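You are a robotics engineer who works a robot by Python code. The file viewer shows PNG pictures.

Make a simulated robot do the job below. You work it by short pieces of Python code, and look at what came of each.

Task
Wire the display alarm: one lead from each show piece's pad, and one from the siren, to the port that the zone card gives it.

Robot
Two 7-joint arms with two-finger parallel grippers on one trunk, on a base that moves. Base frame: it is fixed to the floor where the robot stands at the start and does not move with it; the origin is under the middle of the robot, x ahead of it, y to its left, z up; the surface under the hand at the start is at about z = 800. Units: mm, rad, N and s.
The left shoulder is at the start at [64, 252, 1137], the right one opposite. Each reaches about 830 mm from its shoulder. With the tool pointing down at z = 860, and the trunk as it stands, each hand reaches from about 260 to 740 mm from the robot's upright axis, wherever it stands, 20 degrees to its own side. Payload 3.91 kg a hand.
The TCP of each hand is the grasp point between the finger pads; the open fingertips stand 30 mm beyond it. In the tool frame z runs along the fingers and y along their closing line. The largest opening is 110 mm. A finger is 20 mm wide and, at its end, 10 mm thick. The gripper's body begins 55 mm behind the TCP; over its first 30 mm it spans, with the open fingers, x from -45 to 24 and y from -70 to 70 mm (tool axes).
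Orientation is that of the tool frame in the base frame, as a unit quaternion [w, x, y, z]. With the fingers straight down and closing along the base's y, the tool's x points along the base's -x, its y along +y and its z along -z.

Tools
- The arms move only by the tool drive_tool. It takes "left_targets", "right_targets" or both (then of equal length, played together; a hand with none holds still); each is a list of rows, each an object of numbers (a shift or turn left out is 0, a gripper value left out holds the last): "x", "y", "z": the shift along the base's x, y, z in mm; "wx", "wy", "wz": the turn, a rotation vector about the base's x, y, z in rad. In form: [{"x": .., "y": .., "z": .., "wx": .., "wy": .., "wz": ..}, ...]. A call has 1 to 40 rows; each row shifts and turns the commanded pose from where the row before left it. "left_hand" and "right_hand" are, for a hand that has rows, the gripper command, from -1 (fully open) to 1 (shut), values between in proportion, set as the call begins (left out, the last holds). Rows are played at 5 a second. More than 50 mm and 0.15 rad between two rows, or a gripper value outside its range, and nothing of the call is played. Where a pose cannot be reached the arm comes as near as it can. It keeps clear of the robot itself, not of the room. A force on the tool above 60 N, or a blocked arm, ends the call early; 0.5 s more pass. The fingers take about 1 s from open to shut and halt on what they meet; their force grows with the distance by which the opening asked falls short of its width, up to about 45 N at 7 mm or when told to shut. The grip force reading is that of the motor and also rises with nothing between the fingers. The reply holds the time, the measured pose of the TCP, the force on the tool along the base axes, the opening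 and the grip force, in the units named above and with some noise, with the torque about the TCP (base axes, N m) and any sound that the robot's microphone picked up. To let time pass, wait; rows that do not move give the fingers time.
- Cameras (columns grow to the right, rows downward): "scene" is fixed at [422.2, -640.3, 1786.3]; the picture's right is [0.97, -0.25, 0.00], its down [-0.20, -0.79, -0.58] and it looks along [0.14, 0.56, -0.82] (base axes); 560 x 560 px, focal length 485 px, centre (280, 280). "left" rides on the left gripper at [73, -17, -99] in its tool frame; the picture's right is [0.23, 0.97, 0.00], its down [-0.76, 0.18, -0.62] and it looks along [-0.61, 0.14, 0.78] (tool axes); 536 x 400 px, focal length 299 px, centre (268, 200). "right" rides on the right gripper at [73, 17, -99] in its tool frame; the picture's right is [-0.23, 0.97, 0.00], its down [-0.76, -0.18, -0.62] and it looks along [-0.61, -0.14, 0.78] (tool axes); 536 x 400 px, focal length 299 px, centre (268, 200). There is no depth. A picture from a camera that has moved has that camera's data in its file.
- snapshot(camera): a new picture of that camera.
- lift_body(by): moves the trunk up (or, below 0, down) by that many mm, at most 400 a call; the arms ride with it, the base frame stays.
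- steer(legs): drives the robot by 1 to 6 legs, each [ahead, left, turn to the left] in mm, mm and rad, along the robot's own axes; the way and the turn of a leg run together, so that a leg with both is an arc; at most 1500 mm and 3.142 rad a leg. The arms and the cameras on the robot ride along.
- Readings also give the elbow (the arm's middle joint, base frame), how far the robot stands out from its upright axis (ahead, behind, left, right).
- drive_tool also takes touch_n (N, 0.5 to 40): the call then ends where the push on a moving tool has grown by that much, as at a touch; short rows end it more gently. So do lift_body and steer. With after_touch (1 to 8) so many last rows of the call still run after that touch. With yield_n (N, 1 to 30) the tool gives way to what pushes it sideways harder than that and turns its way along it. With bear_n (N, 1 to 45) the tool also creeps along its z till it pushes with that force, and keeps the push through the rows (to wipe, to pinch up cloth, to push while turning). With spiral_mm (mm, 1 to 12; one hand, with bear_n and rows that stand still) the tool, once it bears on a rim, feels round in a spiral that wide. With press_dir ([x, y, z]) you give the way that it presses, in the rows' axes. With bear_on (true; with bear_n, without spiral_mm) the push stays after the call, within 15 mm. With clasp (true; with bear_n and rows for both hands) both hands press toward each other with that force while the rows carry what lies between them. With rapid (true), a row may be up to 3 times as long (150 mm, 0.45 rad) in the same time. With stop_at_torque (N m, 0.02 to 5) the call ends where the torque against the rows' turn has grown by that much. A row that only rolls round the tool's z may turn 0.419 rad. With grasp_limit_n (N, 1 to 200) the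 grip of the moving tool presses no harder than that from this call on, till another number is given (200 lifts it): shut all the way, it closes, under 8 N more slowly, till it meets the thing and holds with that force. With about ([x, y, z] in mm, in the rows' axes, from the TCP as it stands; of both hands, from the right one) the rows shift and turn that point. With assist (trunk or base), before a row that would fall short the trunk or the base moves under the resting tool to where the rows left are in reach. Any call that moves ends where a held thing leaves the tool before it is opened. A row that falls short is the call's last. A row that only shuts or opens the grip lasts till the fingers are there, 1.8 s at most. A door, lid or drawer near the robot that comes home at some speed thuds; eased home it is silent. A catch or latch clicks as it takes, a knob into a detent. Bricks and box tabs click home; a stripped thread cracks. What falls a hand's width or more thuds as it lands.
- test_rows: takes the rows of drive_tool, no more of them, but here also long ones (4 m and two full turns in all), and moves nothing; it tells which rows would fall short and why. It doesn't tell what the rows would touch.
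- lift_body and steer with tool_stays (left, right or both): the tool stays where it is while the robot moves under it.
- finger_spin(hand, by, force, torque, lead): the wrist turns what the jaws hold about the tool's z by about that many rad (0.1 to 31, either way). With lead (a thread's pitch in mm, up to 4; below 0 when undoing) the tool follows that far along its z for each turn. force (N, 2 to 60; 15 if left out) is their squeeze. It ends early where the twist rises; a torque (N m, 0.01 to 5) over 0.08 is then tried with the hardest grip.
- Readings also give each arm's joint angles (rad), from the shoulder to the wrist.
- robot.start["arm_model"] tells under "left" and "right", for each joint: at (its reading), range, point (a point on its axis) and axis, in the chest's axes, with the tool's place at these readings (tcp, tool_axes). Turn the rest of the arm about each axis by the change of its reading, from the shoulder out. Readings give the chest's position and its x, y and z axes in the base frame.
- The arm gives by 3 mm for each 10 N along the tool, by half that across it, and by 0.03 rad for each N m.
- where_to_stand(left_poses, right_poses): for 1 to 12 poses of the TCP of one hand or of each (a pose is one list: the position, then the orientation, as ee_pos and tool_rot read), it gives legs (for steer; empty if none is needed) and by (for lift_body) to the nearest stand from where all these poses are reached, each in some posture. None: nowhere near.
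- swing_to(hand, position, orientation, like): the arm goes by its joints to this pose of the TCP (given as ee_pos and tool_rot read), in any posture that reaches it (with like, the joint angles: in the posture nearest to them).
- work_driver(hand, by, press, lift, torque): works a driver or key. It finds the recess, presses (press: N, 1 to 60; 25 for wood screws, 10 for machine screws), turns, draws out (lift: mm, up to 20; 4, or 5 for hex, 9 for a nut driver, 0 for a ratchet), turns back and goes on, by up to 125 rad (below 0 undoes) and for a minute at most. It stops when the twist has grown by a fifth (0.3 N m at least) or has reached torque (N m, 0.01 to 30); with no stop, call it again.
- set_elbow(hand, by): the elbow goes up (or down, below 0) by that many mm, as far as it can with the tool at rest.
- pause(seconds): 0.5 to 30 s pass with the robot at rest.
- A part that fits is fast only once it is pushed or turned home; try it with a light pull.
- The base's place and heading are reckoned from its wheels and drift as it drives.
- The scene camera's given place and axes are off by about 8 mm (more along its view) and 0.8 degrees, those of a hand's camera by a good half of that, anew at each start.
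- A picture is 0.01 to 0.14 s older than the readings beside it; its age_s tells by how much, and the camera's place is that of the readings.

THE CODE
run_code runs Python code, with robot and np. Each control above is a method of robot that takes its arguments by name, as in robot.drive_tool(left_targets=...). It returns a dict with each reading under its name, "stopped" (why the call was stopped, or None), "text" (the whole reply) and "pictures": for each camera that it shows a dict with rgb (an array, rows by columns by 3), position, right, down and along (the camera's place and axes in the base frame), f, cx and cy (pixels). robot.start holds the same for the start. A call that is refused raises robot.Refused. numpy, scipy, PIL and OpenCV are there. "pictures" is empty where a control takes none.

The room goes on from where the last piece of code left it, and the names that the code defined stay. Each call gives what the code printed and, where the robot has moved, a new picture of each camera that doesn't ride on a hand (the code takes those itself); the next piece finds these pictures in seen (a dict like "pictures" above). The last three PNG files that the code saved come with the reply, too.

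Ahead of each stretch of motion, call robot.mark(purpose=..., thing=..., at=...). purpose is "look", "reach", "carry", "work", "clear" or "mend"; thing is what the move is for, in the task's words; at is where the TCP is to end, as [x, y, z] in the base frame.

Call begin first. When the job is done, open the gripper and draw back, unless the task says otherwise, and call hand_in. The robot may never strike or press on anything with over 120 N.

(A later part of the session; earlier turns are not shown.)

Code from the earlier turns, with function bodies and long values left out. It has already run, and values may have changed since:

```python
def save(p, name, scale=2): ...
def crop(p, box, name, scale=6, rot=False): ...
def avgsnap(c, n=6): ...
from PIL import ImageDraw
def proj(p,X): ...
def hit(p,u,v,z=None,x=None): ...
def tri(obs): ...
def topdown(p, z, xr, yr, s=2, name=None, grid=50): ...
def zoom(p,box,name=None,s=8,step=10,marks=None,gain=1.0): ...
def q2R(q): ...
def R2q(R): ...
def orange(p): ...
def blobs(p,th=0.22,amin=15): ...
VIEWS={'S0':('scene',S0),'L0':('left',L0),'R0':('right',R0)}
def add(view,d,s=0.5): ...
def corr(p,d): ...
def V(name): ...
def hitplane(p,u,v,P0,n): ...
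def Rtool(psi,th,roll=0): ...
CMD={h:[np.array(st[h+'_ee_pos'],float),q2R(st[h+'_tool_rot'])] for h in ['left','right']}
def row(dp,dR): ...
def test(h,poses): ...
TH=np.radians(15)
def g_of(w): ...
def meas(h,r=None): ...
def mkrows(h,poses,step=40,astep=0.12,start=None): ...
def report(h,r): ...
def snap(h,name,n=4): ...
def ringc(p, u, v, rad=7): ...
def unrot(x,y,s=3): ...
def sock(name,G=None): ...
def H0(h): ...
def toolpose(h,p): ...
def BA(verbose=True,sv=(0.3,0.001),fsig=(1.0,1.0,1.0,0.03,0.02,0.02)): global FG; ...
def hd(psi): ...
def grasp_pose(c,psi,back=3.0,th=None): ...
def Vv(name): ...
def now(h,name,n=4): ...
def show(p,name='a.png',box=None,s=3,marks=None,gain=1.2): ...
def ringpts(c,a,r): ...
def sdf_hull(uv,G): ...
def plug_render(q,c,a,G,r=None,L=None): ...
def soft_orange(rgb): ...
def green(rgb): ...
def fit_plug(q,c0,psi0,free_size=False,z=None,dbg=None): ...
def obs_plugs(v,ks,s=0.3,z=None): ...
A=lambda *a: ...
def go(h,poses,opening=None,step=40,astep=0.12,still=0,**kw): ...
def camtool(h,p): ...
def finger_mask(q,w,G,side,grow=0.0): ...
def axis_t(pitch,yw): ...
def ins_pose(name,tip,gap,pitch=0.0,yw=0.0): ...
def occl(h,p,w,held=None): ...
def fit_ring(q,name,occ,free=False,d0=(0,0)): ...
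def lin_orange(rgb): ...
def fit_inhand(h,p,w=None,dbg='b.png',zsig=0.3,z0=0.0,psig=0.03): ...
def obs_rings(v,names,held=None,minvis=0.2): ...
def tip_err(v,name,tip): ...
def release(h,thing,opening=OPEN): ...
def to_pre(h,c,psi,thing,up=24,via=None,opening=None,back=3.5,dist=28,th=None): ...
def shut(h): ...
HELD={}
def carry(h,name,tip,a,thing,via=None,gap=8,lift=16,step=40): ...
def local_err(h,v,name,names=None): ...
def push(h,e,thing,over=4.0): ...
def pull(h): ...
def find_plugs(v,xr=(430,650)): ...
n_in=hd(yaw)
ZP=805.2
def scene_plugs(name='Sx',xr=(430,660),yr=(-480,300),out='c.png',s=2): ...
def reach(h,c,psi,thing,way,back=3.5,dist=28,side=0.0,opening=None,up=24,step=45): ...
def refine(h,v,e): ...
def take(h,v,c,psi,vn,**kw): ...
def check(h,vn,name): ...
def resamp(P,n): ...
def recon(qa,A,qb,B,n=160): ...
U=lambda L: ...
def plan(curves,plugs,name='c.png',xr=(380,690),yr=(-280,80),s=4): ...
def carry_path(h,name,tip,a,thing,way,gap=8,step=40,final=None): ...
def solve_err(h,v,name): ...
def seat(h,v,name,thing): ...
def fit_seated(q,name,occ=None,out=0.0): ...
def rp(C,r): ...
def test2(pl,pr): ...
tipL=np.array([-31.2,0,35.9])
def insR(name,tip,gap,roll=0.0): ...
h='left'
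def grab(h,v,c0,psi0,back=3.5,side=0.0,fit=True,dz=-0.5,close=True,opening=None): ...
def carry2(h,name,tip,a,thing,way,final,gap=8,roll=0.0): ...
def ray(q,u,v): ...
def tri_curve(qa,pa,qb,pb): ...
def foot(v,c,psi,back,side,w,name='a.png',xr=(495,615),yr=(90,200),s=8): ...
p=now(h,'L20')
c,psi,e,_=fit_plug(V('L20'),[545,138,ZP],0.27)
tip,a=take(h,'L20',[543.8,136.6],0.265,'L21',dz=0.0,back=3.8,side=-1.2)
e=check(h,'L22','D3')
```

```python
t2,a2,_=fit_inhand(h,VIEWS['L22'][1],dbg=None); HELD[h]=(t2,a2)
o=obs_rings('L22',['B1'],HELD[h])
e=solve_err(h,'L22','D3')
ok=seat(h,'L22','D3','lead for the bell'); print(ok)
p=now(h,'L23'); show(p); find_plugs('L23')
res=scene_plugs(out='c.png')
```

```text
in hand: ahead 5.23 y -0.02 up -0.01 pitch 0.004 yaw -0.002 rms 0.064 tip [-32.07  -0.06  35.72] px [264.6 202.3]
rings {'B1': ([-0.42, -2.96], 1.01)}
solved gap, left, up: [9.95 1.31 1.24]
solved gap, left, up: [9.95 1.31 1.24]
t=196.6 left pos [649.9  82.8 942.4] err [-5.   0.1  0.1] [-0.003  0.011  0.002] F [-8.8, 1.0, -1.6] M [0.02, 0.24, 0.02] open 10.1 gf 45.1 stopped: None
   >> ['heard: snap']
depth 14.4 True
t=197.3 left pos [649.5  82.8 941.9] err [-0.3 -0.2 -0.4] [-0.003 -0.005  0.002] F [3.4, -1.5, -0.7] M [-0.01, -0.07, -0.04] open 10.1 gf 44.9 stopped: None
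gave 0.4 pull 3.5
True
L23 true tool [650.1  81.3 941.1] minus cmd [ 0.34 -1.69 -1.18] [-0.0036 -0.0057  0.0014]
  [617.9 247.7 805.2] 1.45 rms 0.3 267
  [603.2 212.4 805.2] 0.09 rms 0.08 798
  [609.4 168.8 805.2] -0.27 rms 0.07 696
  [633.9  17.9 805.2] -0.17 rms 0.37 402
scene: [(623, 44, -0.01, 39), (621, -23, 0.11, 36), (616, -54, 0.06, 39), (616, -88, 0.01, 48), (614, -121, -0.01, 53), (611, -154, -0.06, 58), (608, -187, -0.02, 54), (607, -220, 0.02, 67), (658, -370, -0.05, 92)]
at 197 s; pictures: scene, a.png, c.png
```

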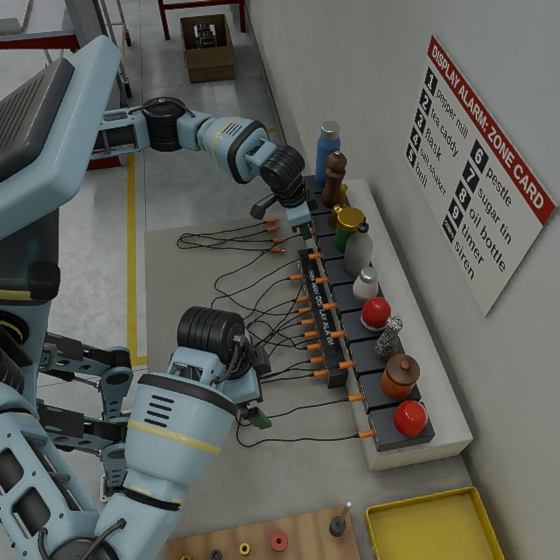

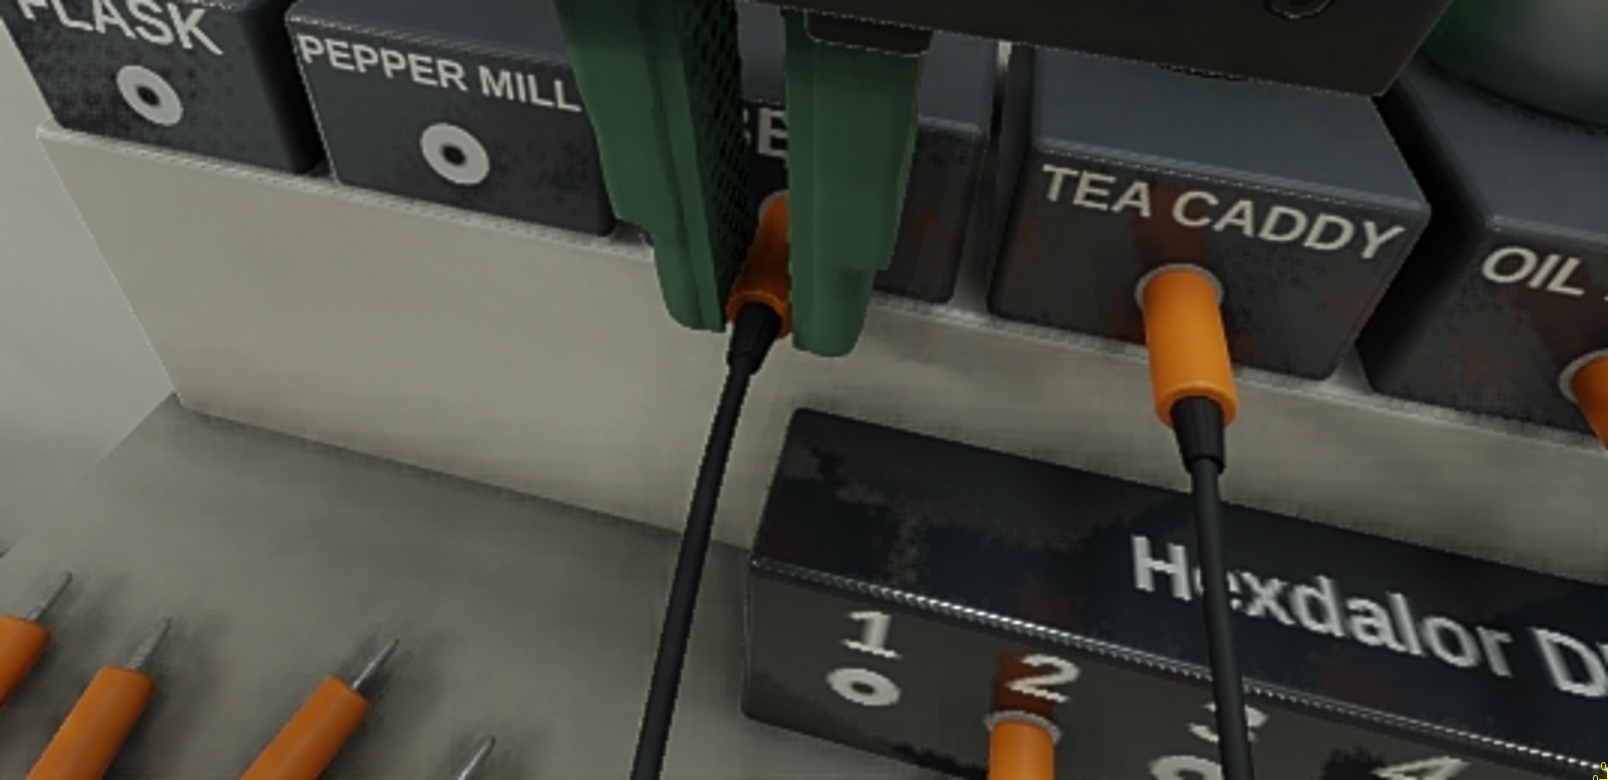

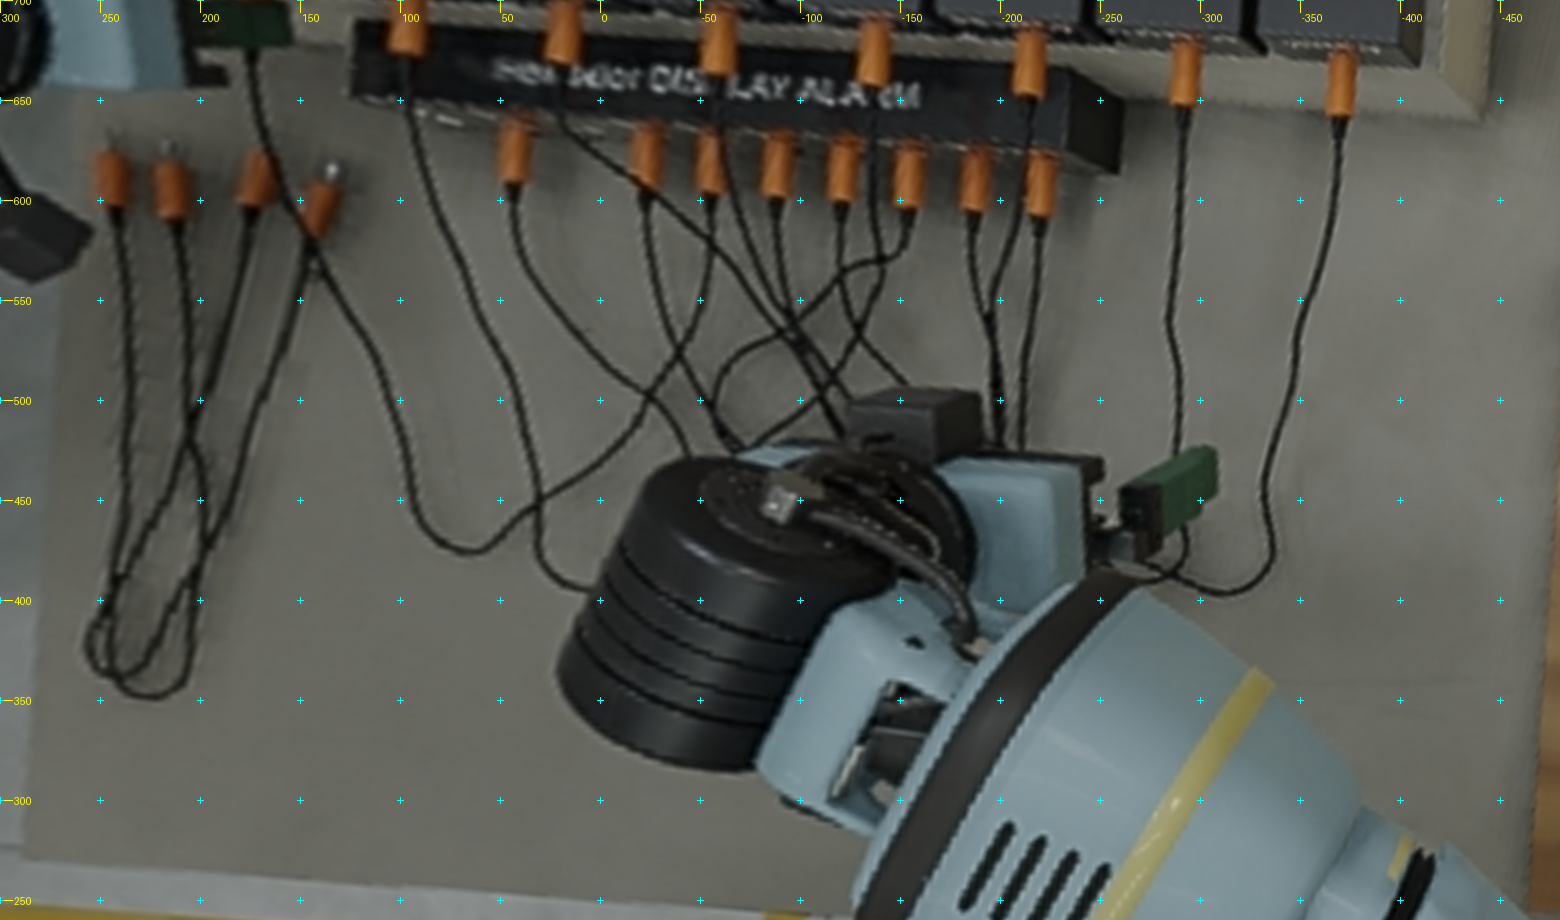

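```python
release(h,'lead for the bell',opening=22)
r=reach(h,[594.3,139.8,ZP],-0.31,'lead for the pepper mill',way=[(612,118,962,-0.14),(572,146,915,-0.28)],back=3.3,dist=24,up=26)
p=now(h,'L24'); show(p); find_plugs('L24')
res=scene_plugs(out='c.png')
```

```text
t=198.5 left pos [650.9  81.9 941.1] err [ 1.1 -1.1 -1.2] [-0.005 -0.005  0.002] F [-0.5, -0.3, 0.3] M [-0.02, -0.02, -0.03] open 22.0 gf 0.1 stopped: None
t=200.4 left pos [578.4 145.1 853.3] err [-0.2  0.3 -1.2] [-0.    -0.002  0.002] F [0.0, -0.8, 0.7] M [0.0, 0.0, 0.01] open 22.0 gf 0.1 stopped: None
L24 true tool [578.4 144.7 854. ] minus cmd [-0.19 -0.09 -0.43] [ 0.0007 -0.0028  0.0034]
  [610.4 244.1 805.2] 0.09 rms 0.11 783
  [604.8 213.9 805.2] 0.09 rms 0.1 724
  [611.  169.7 805.2] -0.29 rms 0.15 230
  [595.5 140.5 805.2] -0.32 rms 0.11 707
scene: [(624, 43, -0.01, 40), (622, -22, 0.11, 38), (617, -54, 0.07, 40), (616, -88, 0.01, 48), (614, -121, -0.01, 54), (611, -154, -0.02, 60), (609, -187, -0.04, 58), (607, -220, 0.03, 68), (658, -371, -0.06, 91)]
at 200 s; pictures: scene, a.png, c.png
```

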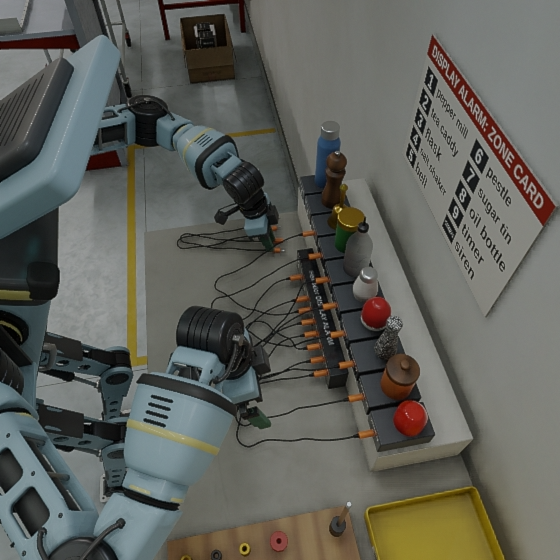

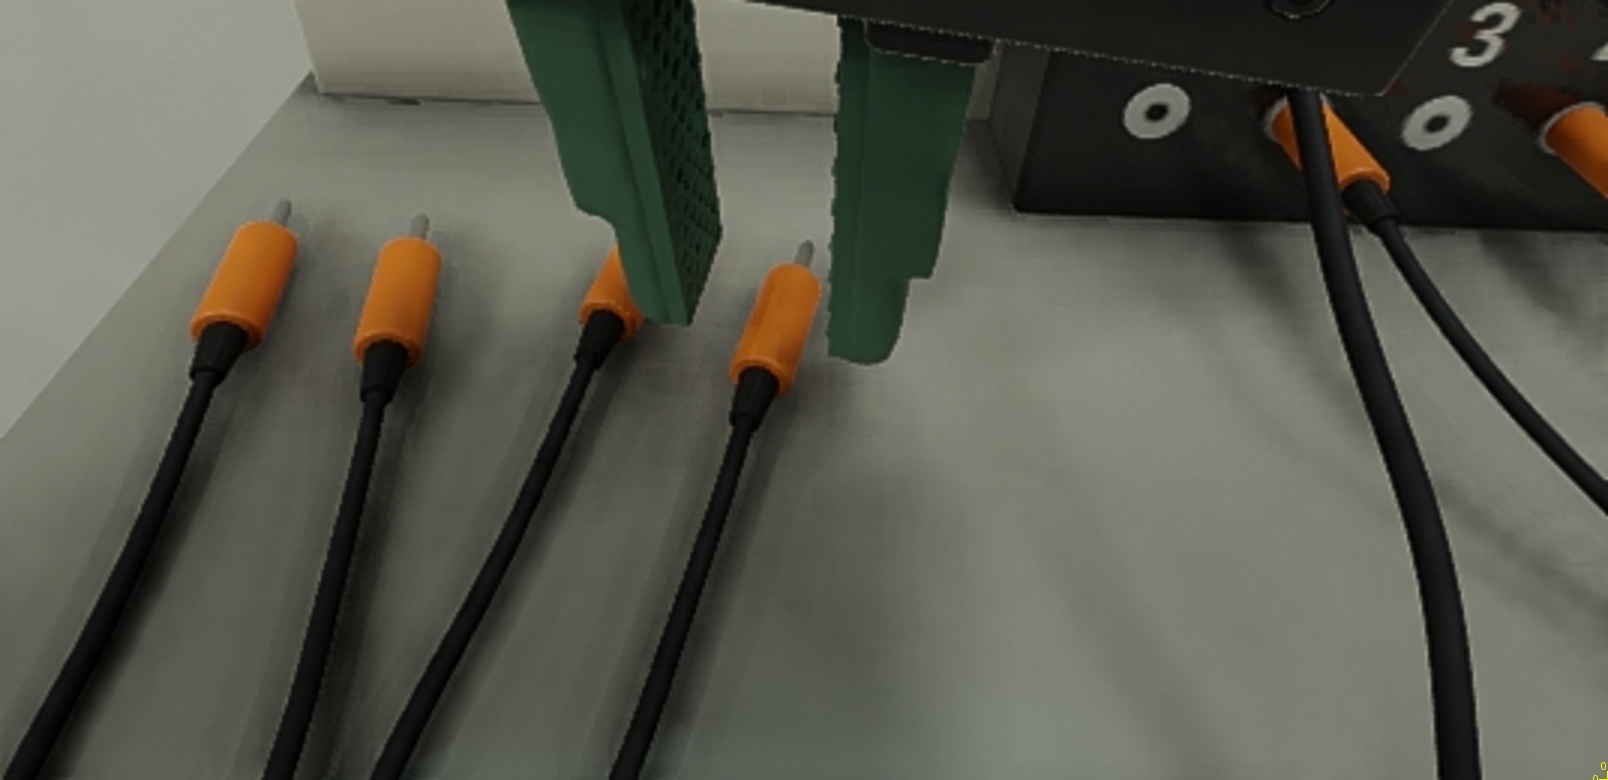

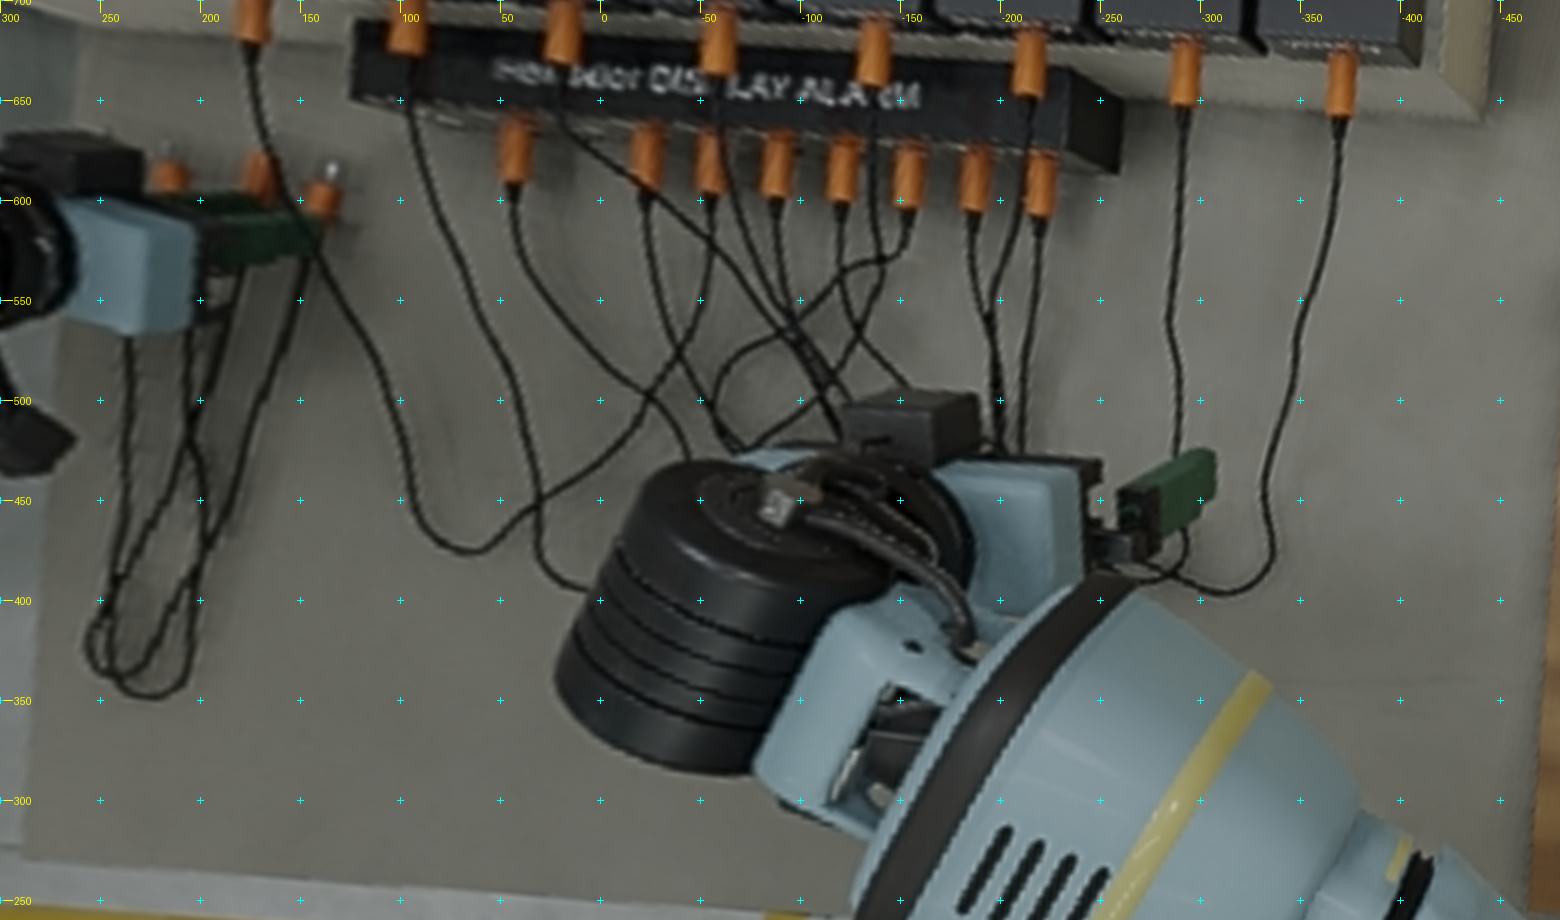

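```python
qs=V('Sx')
def td(pts): return [tuple(proj(qs,np.array([700-Y/2,300-X/2,ZP]))) for X,Y in pts]
def hp(pts): return [(536-X/3,260-Y/3) for X,Y in pts]
o=tri_curve(V('L24'),hp([(1302,95),(1335,270),(1375,410),(1422,550),(1450,700),(1458,775)]),qs,td([(250,50),(265,140),(290,200),(330,280),(370,350),(395,410),(410,490),(430,535)]))
for roll in (-0.3,-0.42):
    tp,R=insR('B1',tipL,-20,roll); t0,_=insR('B1',tipL,20,roll)
    print(roll,np.round(tp),test(h,[(np.array([575,110,860.]),R),(t0,R),(tp,R)])[:200])
```

```text
[561.  81. 881.] 0.0
[544.  82. 868.] 0.1
[531.  81. 859.] 0.0
[519.  79. 851.] 0.2
[508.  80. 843.] 0.1
[502.  81. 839.] 0.2
-0.3 [614.  64. 857.] every row is in reach
-0.42 [614.  67. 856.] every row is in reach
at 200 s; pictures: scene
```

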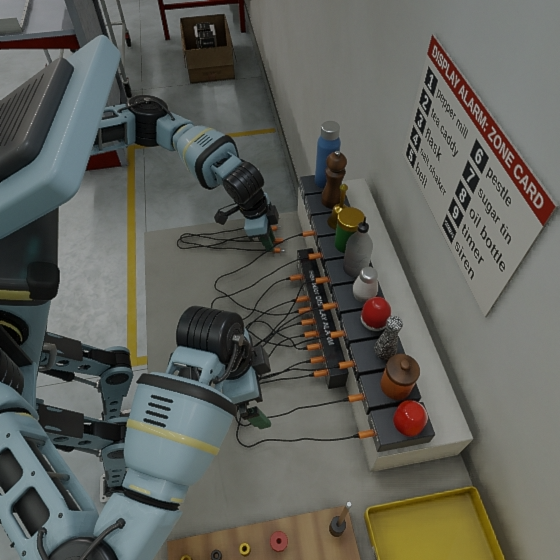

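```python
tp,R=insR('B1',tipL,-20,-0.5); t0,_=insR('B1',tipL,20,-0.5)
tt=test(h,[(np.array([575,110,860.]),R),(t0,R),(tp,R)]); print(tt); assert 'every row' in tt
tip,a=take(h,'L24',[595.5,140.5],-0.32,'L25',dz=0.0,back=3.2)
r=carry2(h,'B1',tip,a,'lead for the pepper mill',way=[(581,142,847,-0.27,-0.08,18),(574,118,857,-0.13,-0.42,30)],final=[(-9,14,1,24)],roll=-0.5)
e=check(h,'L26','B1')
res=scene_plugs(out='c.png')
```

```text
every row is in reach
plug [595.5 140.5 805.2] -0.324 0.11
t=201.2 left pos [584.2 144.  831.7] err [-1.8  0.2  0.8] [-0.001 -0.004 -0.001] F [0.6, 0.0, 0.0] M [-0.01, -0.01, -0.02] open 22.2 gf 0.0 stopped: None
t=202.0 left pos [583.9 143.5 831.7] err [-2.1 -0.3  0.8] [-0.002 -0.002 -0.001] F [-0.5, -0.4, 2.9] M [-0.01, 0.01, -0.02] open 10.5 gf 44.8 stopped: None
L25 true tool [584.3 142.7 831.7] minus cmd [-1.74 -1.11  0.77] [-0.0014 -0.0035 -0.0008]
in hand: ahead 4.61 y 0.10 up -0.00 pitch 0.006 yaw -0.001 rms 0.042 tip [-31.45   0.06  35.62] px [265.  201.7]
t=204.0 left pos [585.4  69.3 855.1] err [-0.6 -0.9  0.4] [ 0.001 -0.005 -0.001] F [-0.1, 0.1, 0.2] M [0.01, 0.0, 0.0] open 10.5 gf 45.4 stopped: None
L26 true tool [584.9  68.6 854.2] minus cmd [-1.09 -1.58 -0.47] [ 0.0004 -0.0051 -0.0002]
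in hand: ahead 4.91 y 0.11 up -0.01 pitch 0.004 yaw -0.002 rms 0.063 tip [-31.76   0.07  35.62] px [264.9 202.1]
rings {'B3': ([0.5, 0.51], 1.02)}
gap, left, up: [8.86 2.15 0.79]
scene: [(623, 43, -0.03, 39), (621, -22, 0.13, 37), (617, -54, 0.07, 40), (616, -88, 0.01, 48), (614, -121, -0.02, 55), (611, -154, -0.03, 60), (609, -187, -0.01, 59), (607, -220, 0.02, 69), (658, -370, -0.05, 92)]
at 204 s; pictures: scene, a.png, c.png
```

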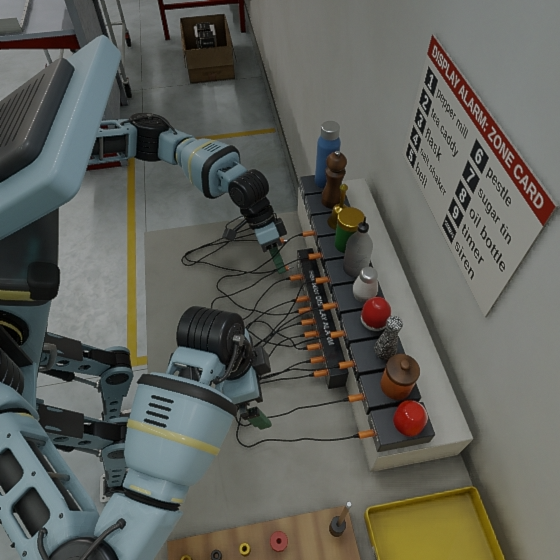

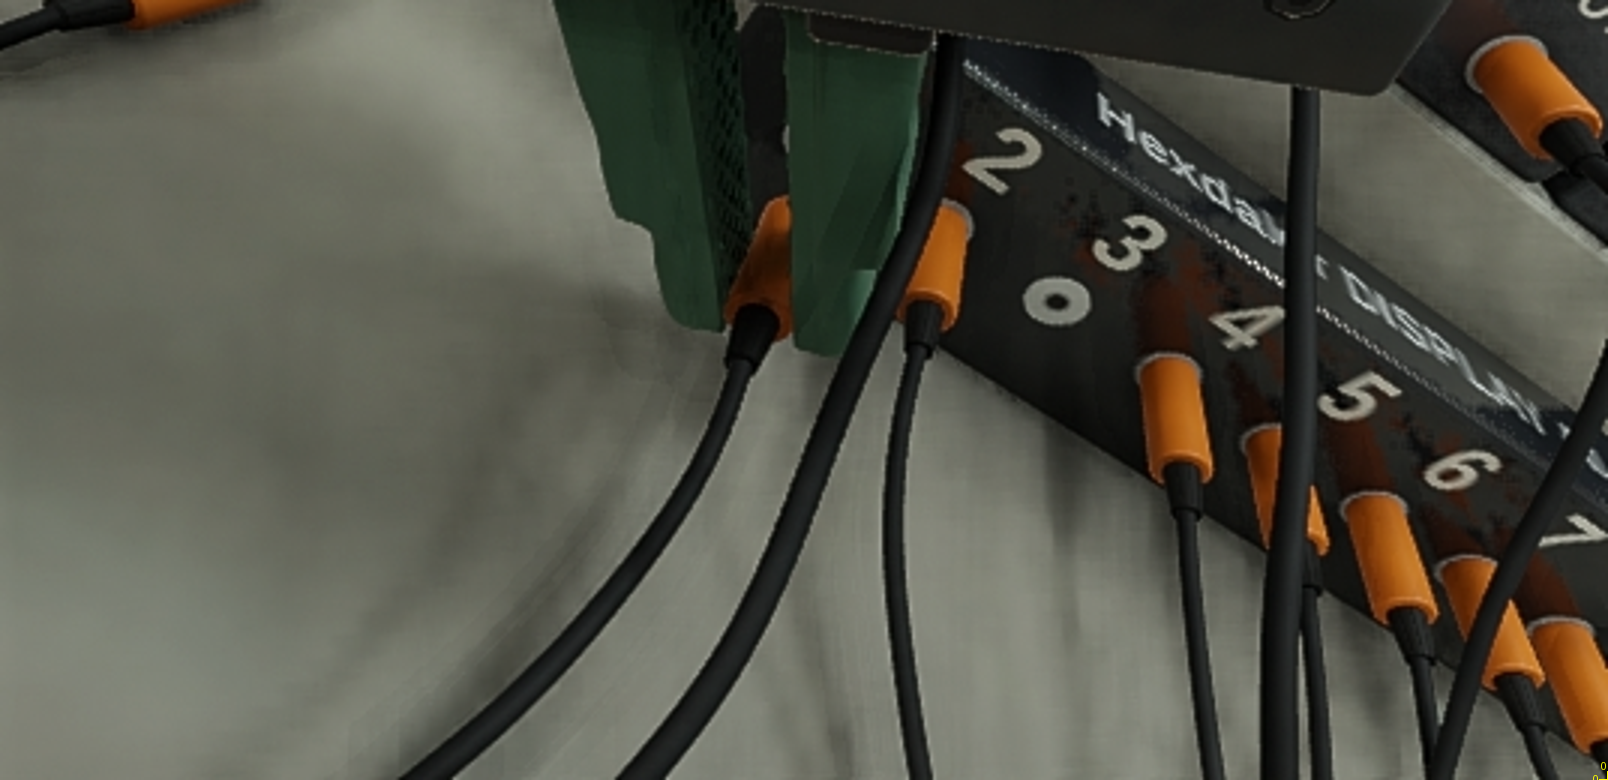

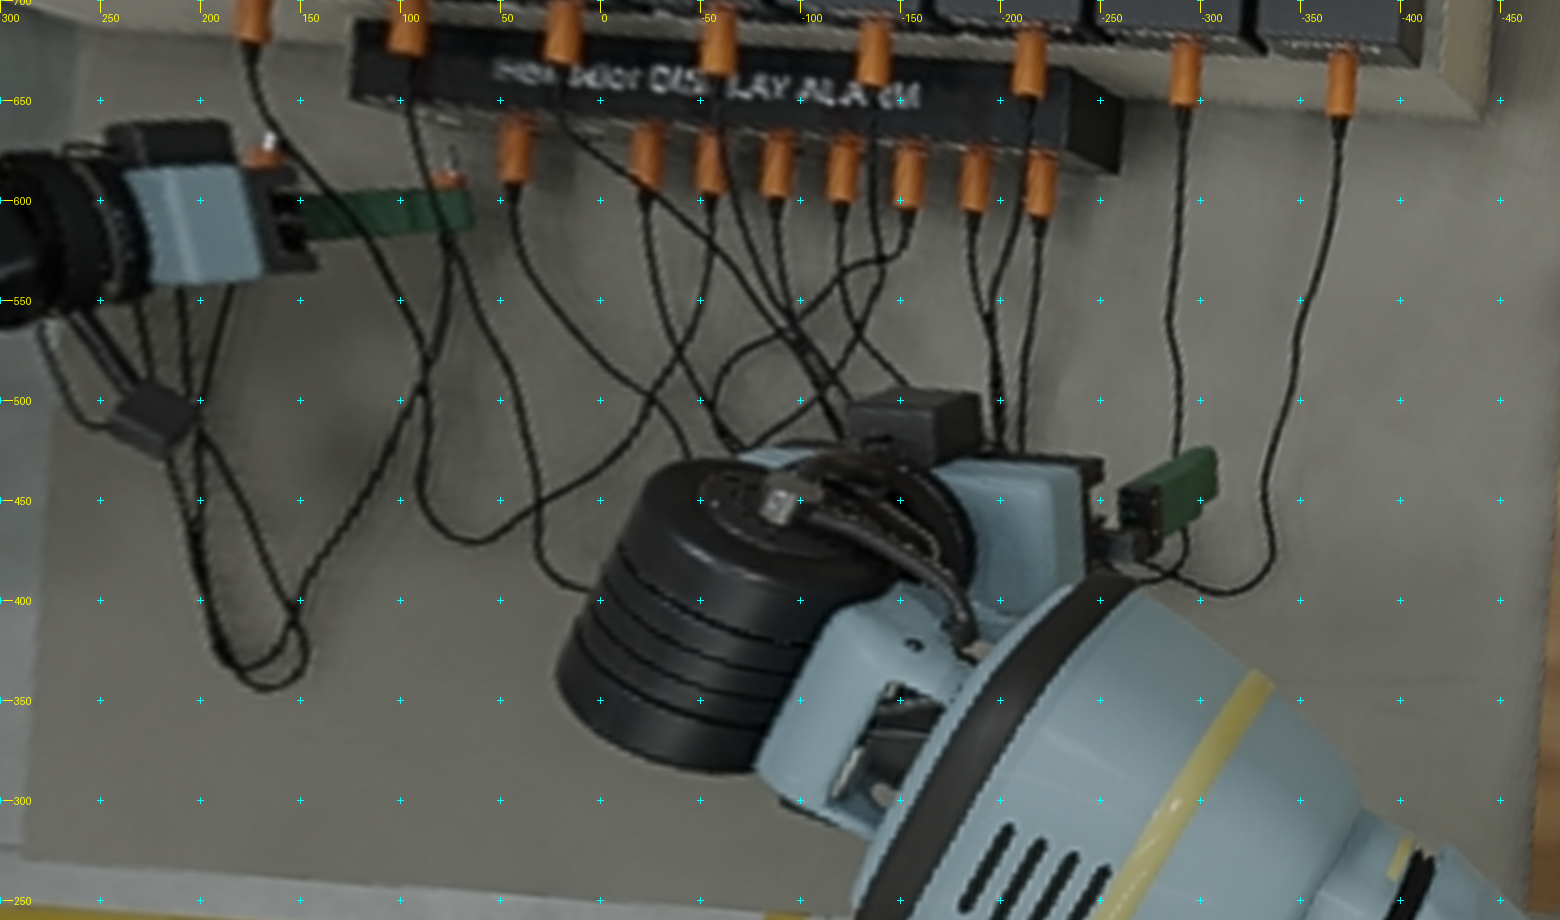

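```python
ok=seat(h,'L26','B1','lead for the pepper mill'); print(ok)
p=now(h,'L27'); show(p)
res=scene_plugs(out='c.png')
```

```text
solved gap, left, up: [9.33 1.79 0.41]
t=206.4 left pos [609.2  70.  853.7] err [-5.7  0.  -1. ] [-0.002  0.004 -0.008] F [-8.3, 0.9, 0.4] M [0.03, 0.13, -0.12] open 10.5 gf 45.3 stopped: None
   >> ['heard: snap']
depth 13.9 True
t=207.0 left pos [609.   70.  853.4] err [-0.9 -0.3 -1.3] [-0.003 -0.003 -0.002] F [2.1, -2.2, -0.1] M [-0.01, 0.01, -0.03] open 10.5 gf 45.1 stopped: None
gave 0.2 pull 2.2
True
L27 true tool [609.6  68.4 855.1] minus cmd [-0.3  -1.89  0.47] [-0.0022 -0.0049 -0.003 ]
scene: [(624, 43, -0.02, 38), (621, -22, 0.13, 37), (617, -54, 0.09, 41), (616, -88, 0.01, 48), (614, -120, -0.03, 56), (611, -154, -0.03, 59), (609, -187, 0.01, 58), (607, -220, 0.02, 69), (658, -371, -0.06, 91)]
at 207 s; pictures: scene, a.png, c.png
```

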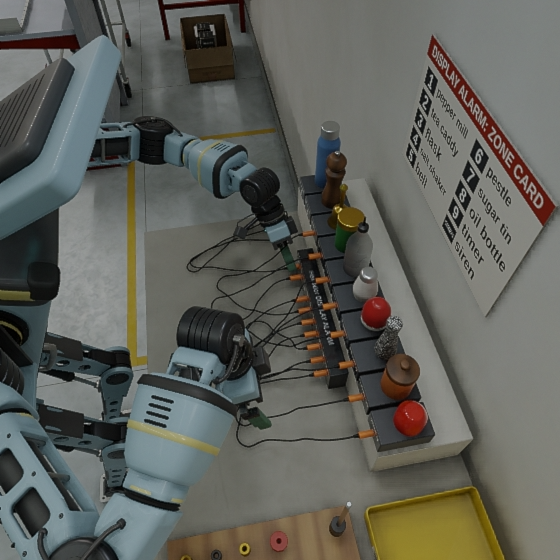

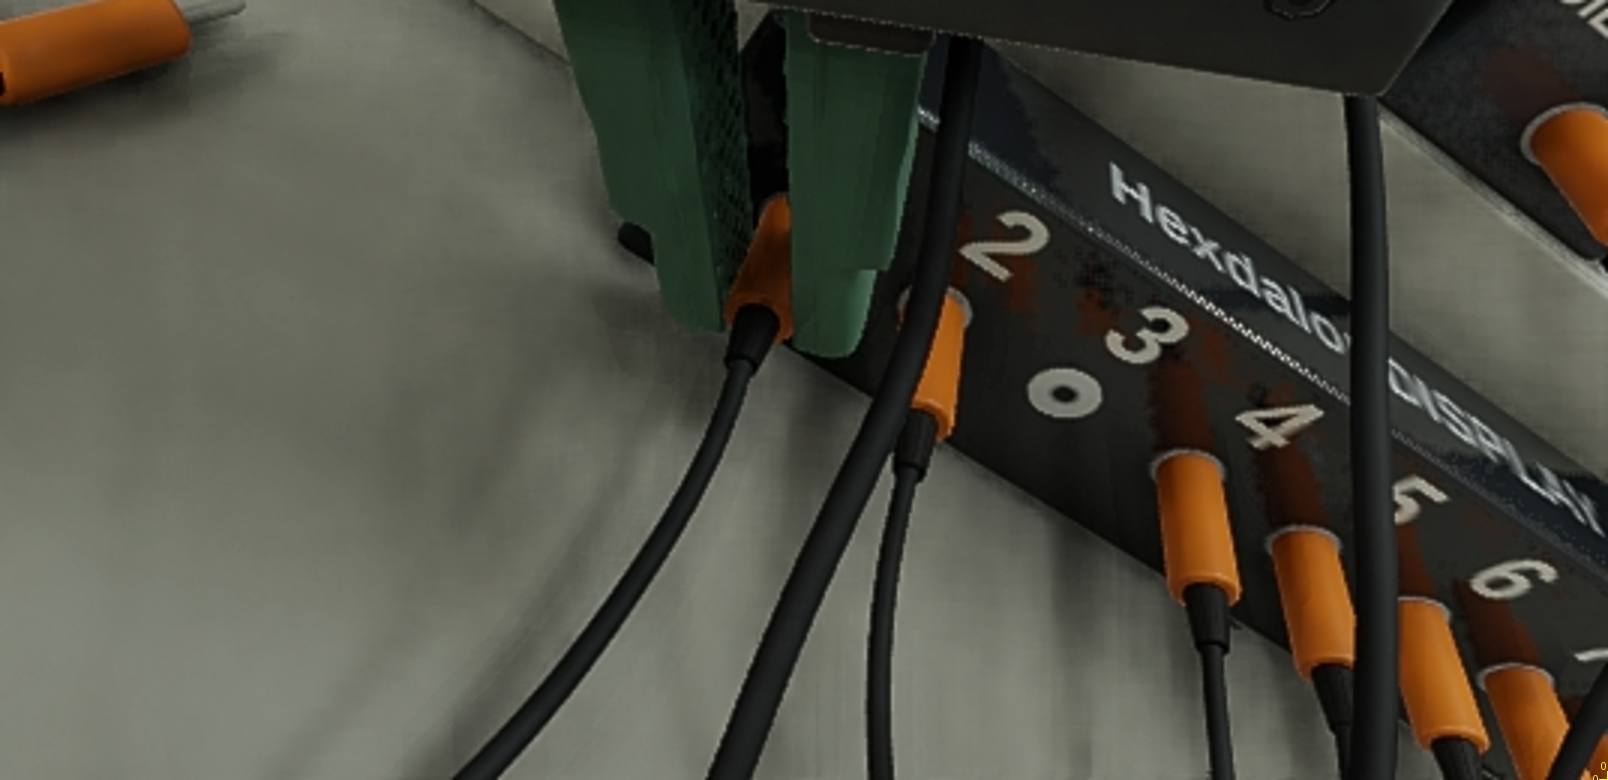

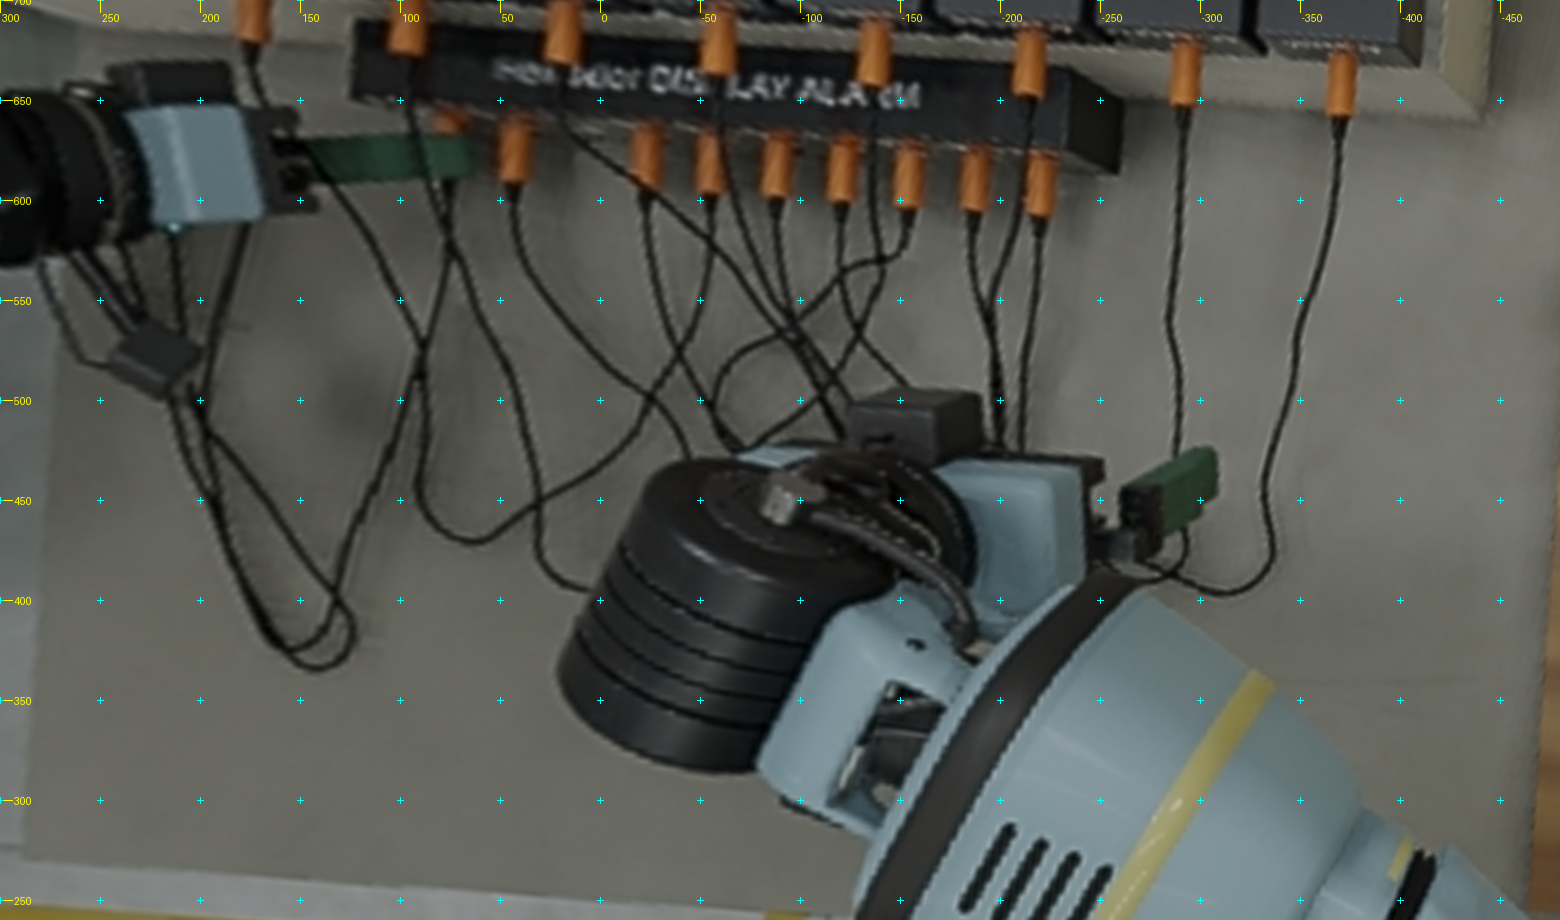

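```python
release(h,'lead for the pepper mill',opening=22)
p0,Rc=CMD[h]
tp,R=grasp_pose([607,214,ZP],0.14,3.3); pre=tp-30*R[:,2]
robot.mark(purpose='reach',thing='lead for the flask',at=list(np.round(tp,0)))
r=go(h,[(p0-26*Rc[:,2]-6*n_in,Rc,28),(np.array([590,150,884.]),Rtool(0.03,TH,-0.2),42),(pre+[-2,-10,12],R,42),(pre,R,20)],astep=0.145)
p=now(h,'L28'); show(p); find_plugs('L28')
res=scene_plugs(out='c.png')
```

```text
t=207.8 left pos [609.2  70.3 854.8] err [-0.7 -0.   0.1] [-0.005 -0.003 -0.002] F [0.1, 0.3, -0.4] M [-0.07, 0.0, 0.01] open 22.6 gf 0.0 stopped: None
t=210.0 left pos [587.3 210.4 859.6] err [-1.8 -1.1 -0.7] [ 0.     0.    -0.003] F [-0.6, 0.7, -0.4] M [0.0, 0.02, 0.0] open 22.3 gf 0.1 stopped: None
L28 true tool [587.3 210.7 859.1] minus cmd [-1.78 -0.78 -1.2 ] [ 0.0001 -0.0009 -0.0016]
  [597.8 243.4 805.2] 0.21 rms 0.15 458
  [605.5 214.9 805.2] 0.03 rms 0.11 692
  [613.8 168.8 805.2] -0.35 rms 0.11 769
scene: [(615, 172, -0.42, 28), (628, 77, 0.07, 34), (624, 43, -0.01, 40), (622, -22, 0.11, 38), (616, -54, 0.06, 39), (616, -88, -0.01, 49), (614, -121, -0.04, 57), (611, -154, -0.02, 60), (609, -187, 0.01, 58), (607, -220, 0.02, 69), (658, -371, -0.06, 91)]
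at 210 s; pictures: scene, a.png, c.png
```

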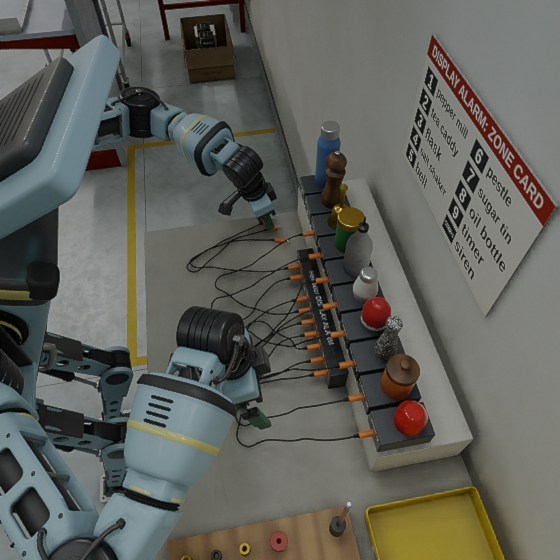

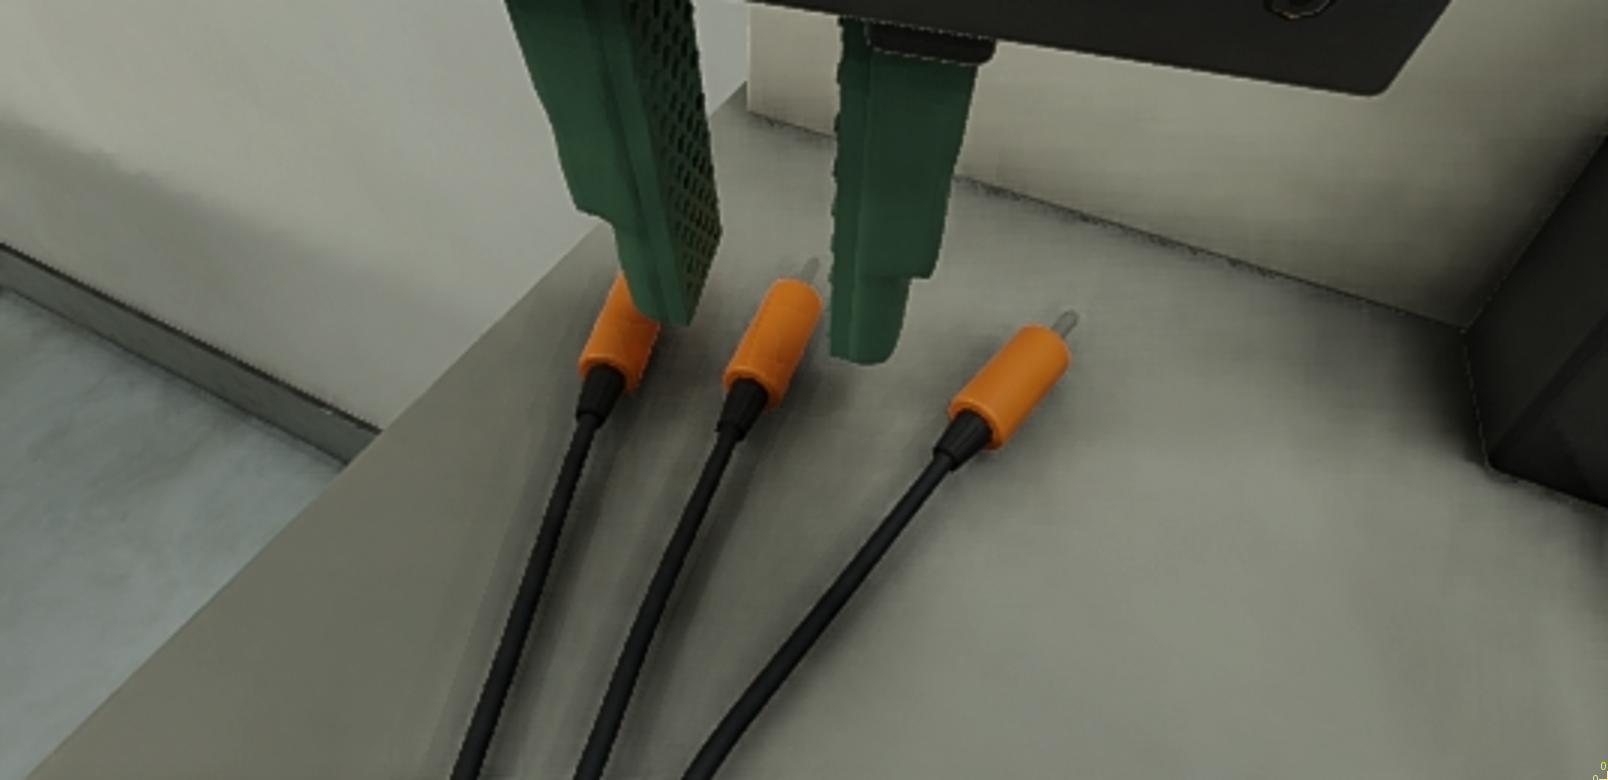

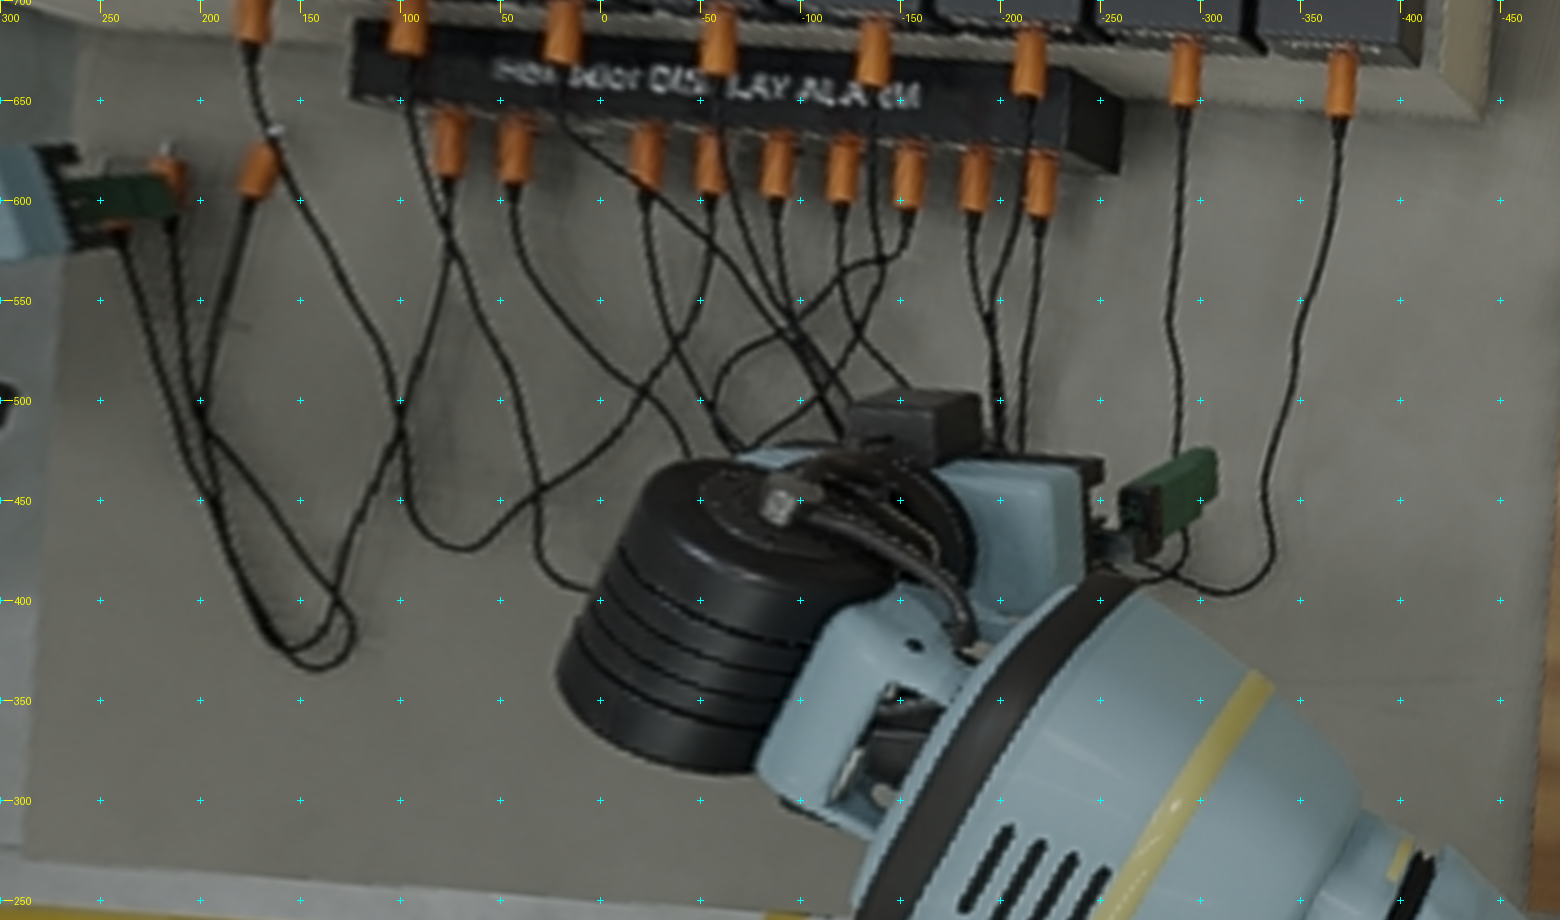

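```python
qs=V('Sx')
o=tri_curve(V('L27'),hp([(1358,100),(1370,300),(1376,500),(1375,700),(1372,775)]),qs,td([(408,50),(412,110),(430,190),(455,255),(480,320),(510,380),(530,450),(540,550)]))
c,psi,e,_=fit_plug(V('L28'),[605.5,214.9,ZP],0.03)
foot('L28',c,psi,3.0,-1.0,18,name='b.png',xr=(550,660),yr=(160,270))
```

```text
[616.  13. 912.] 0.0
[587.  13. 903.] 0.2
[567.  11. 894.] 0.1
[550.  10. 887.] 0.2
[545.   9. 884.] 0.1
at 210 s; pictures: b.png
```

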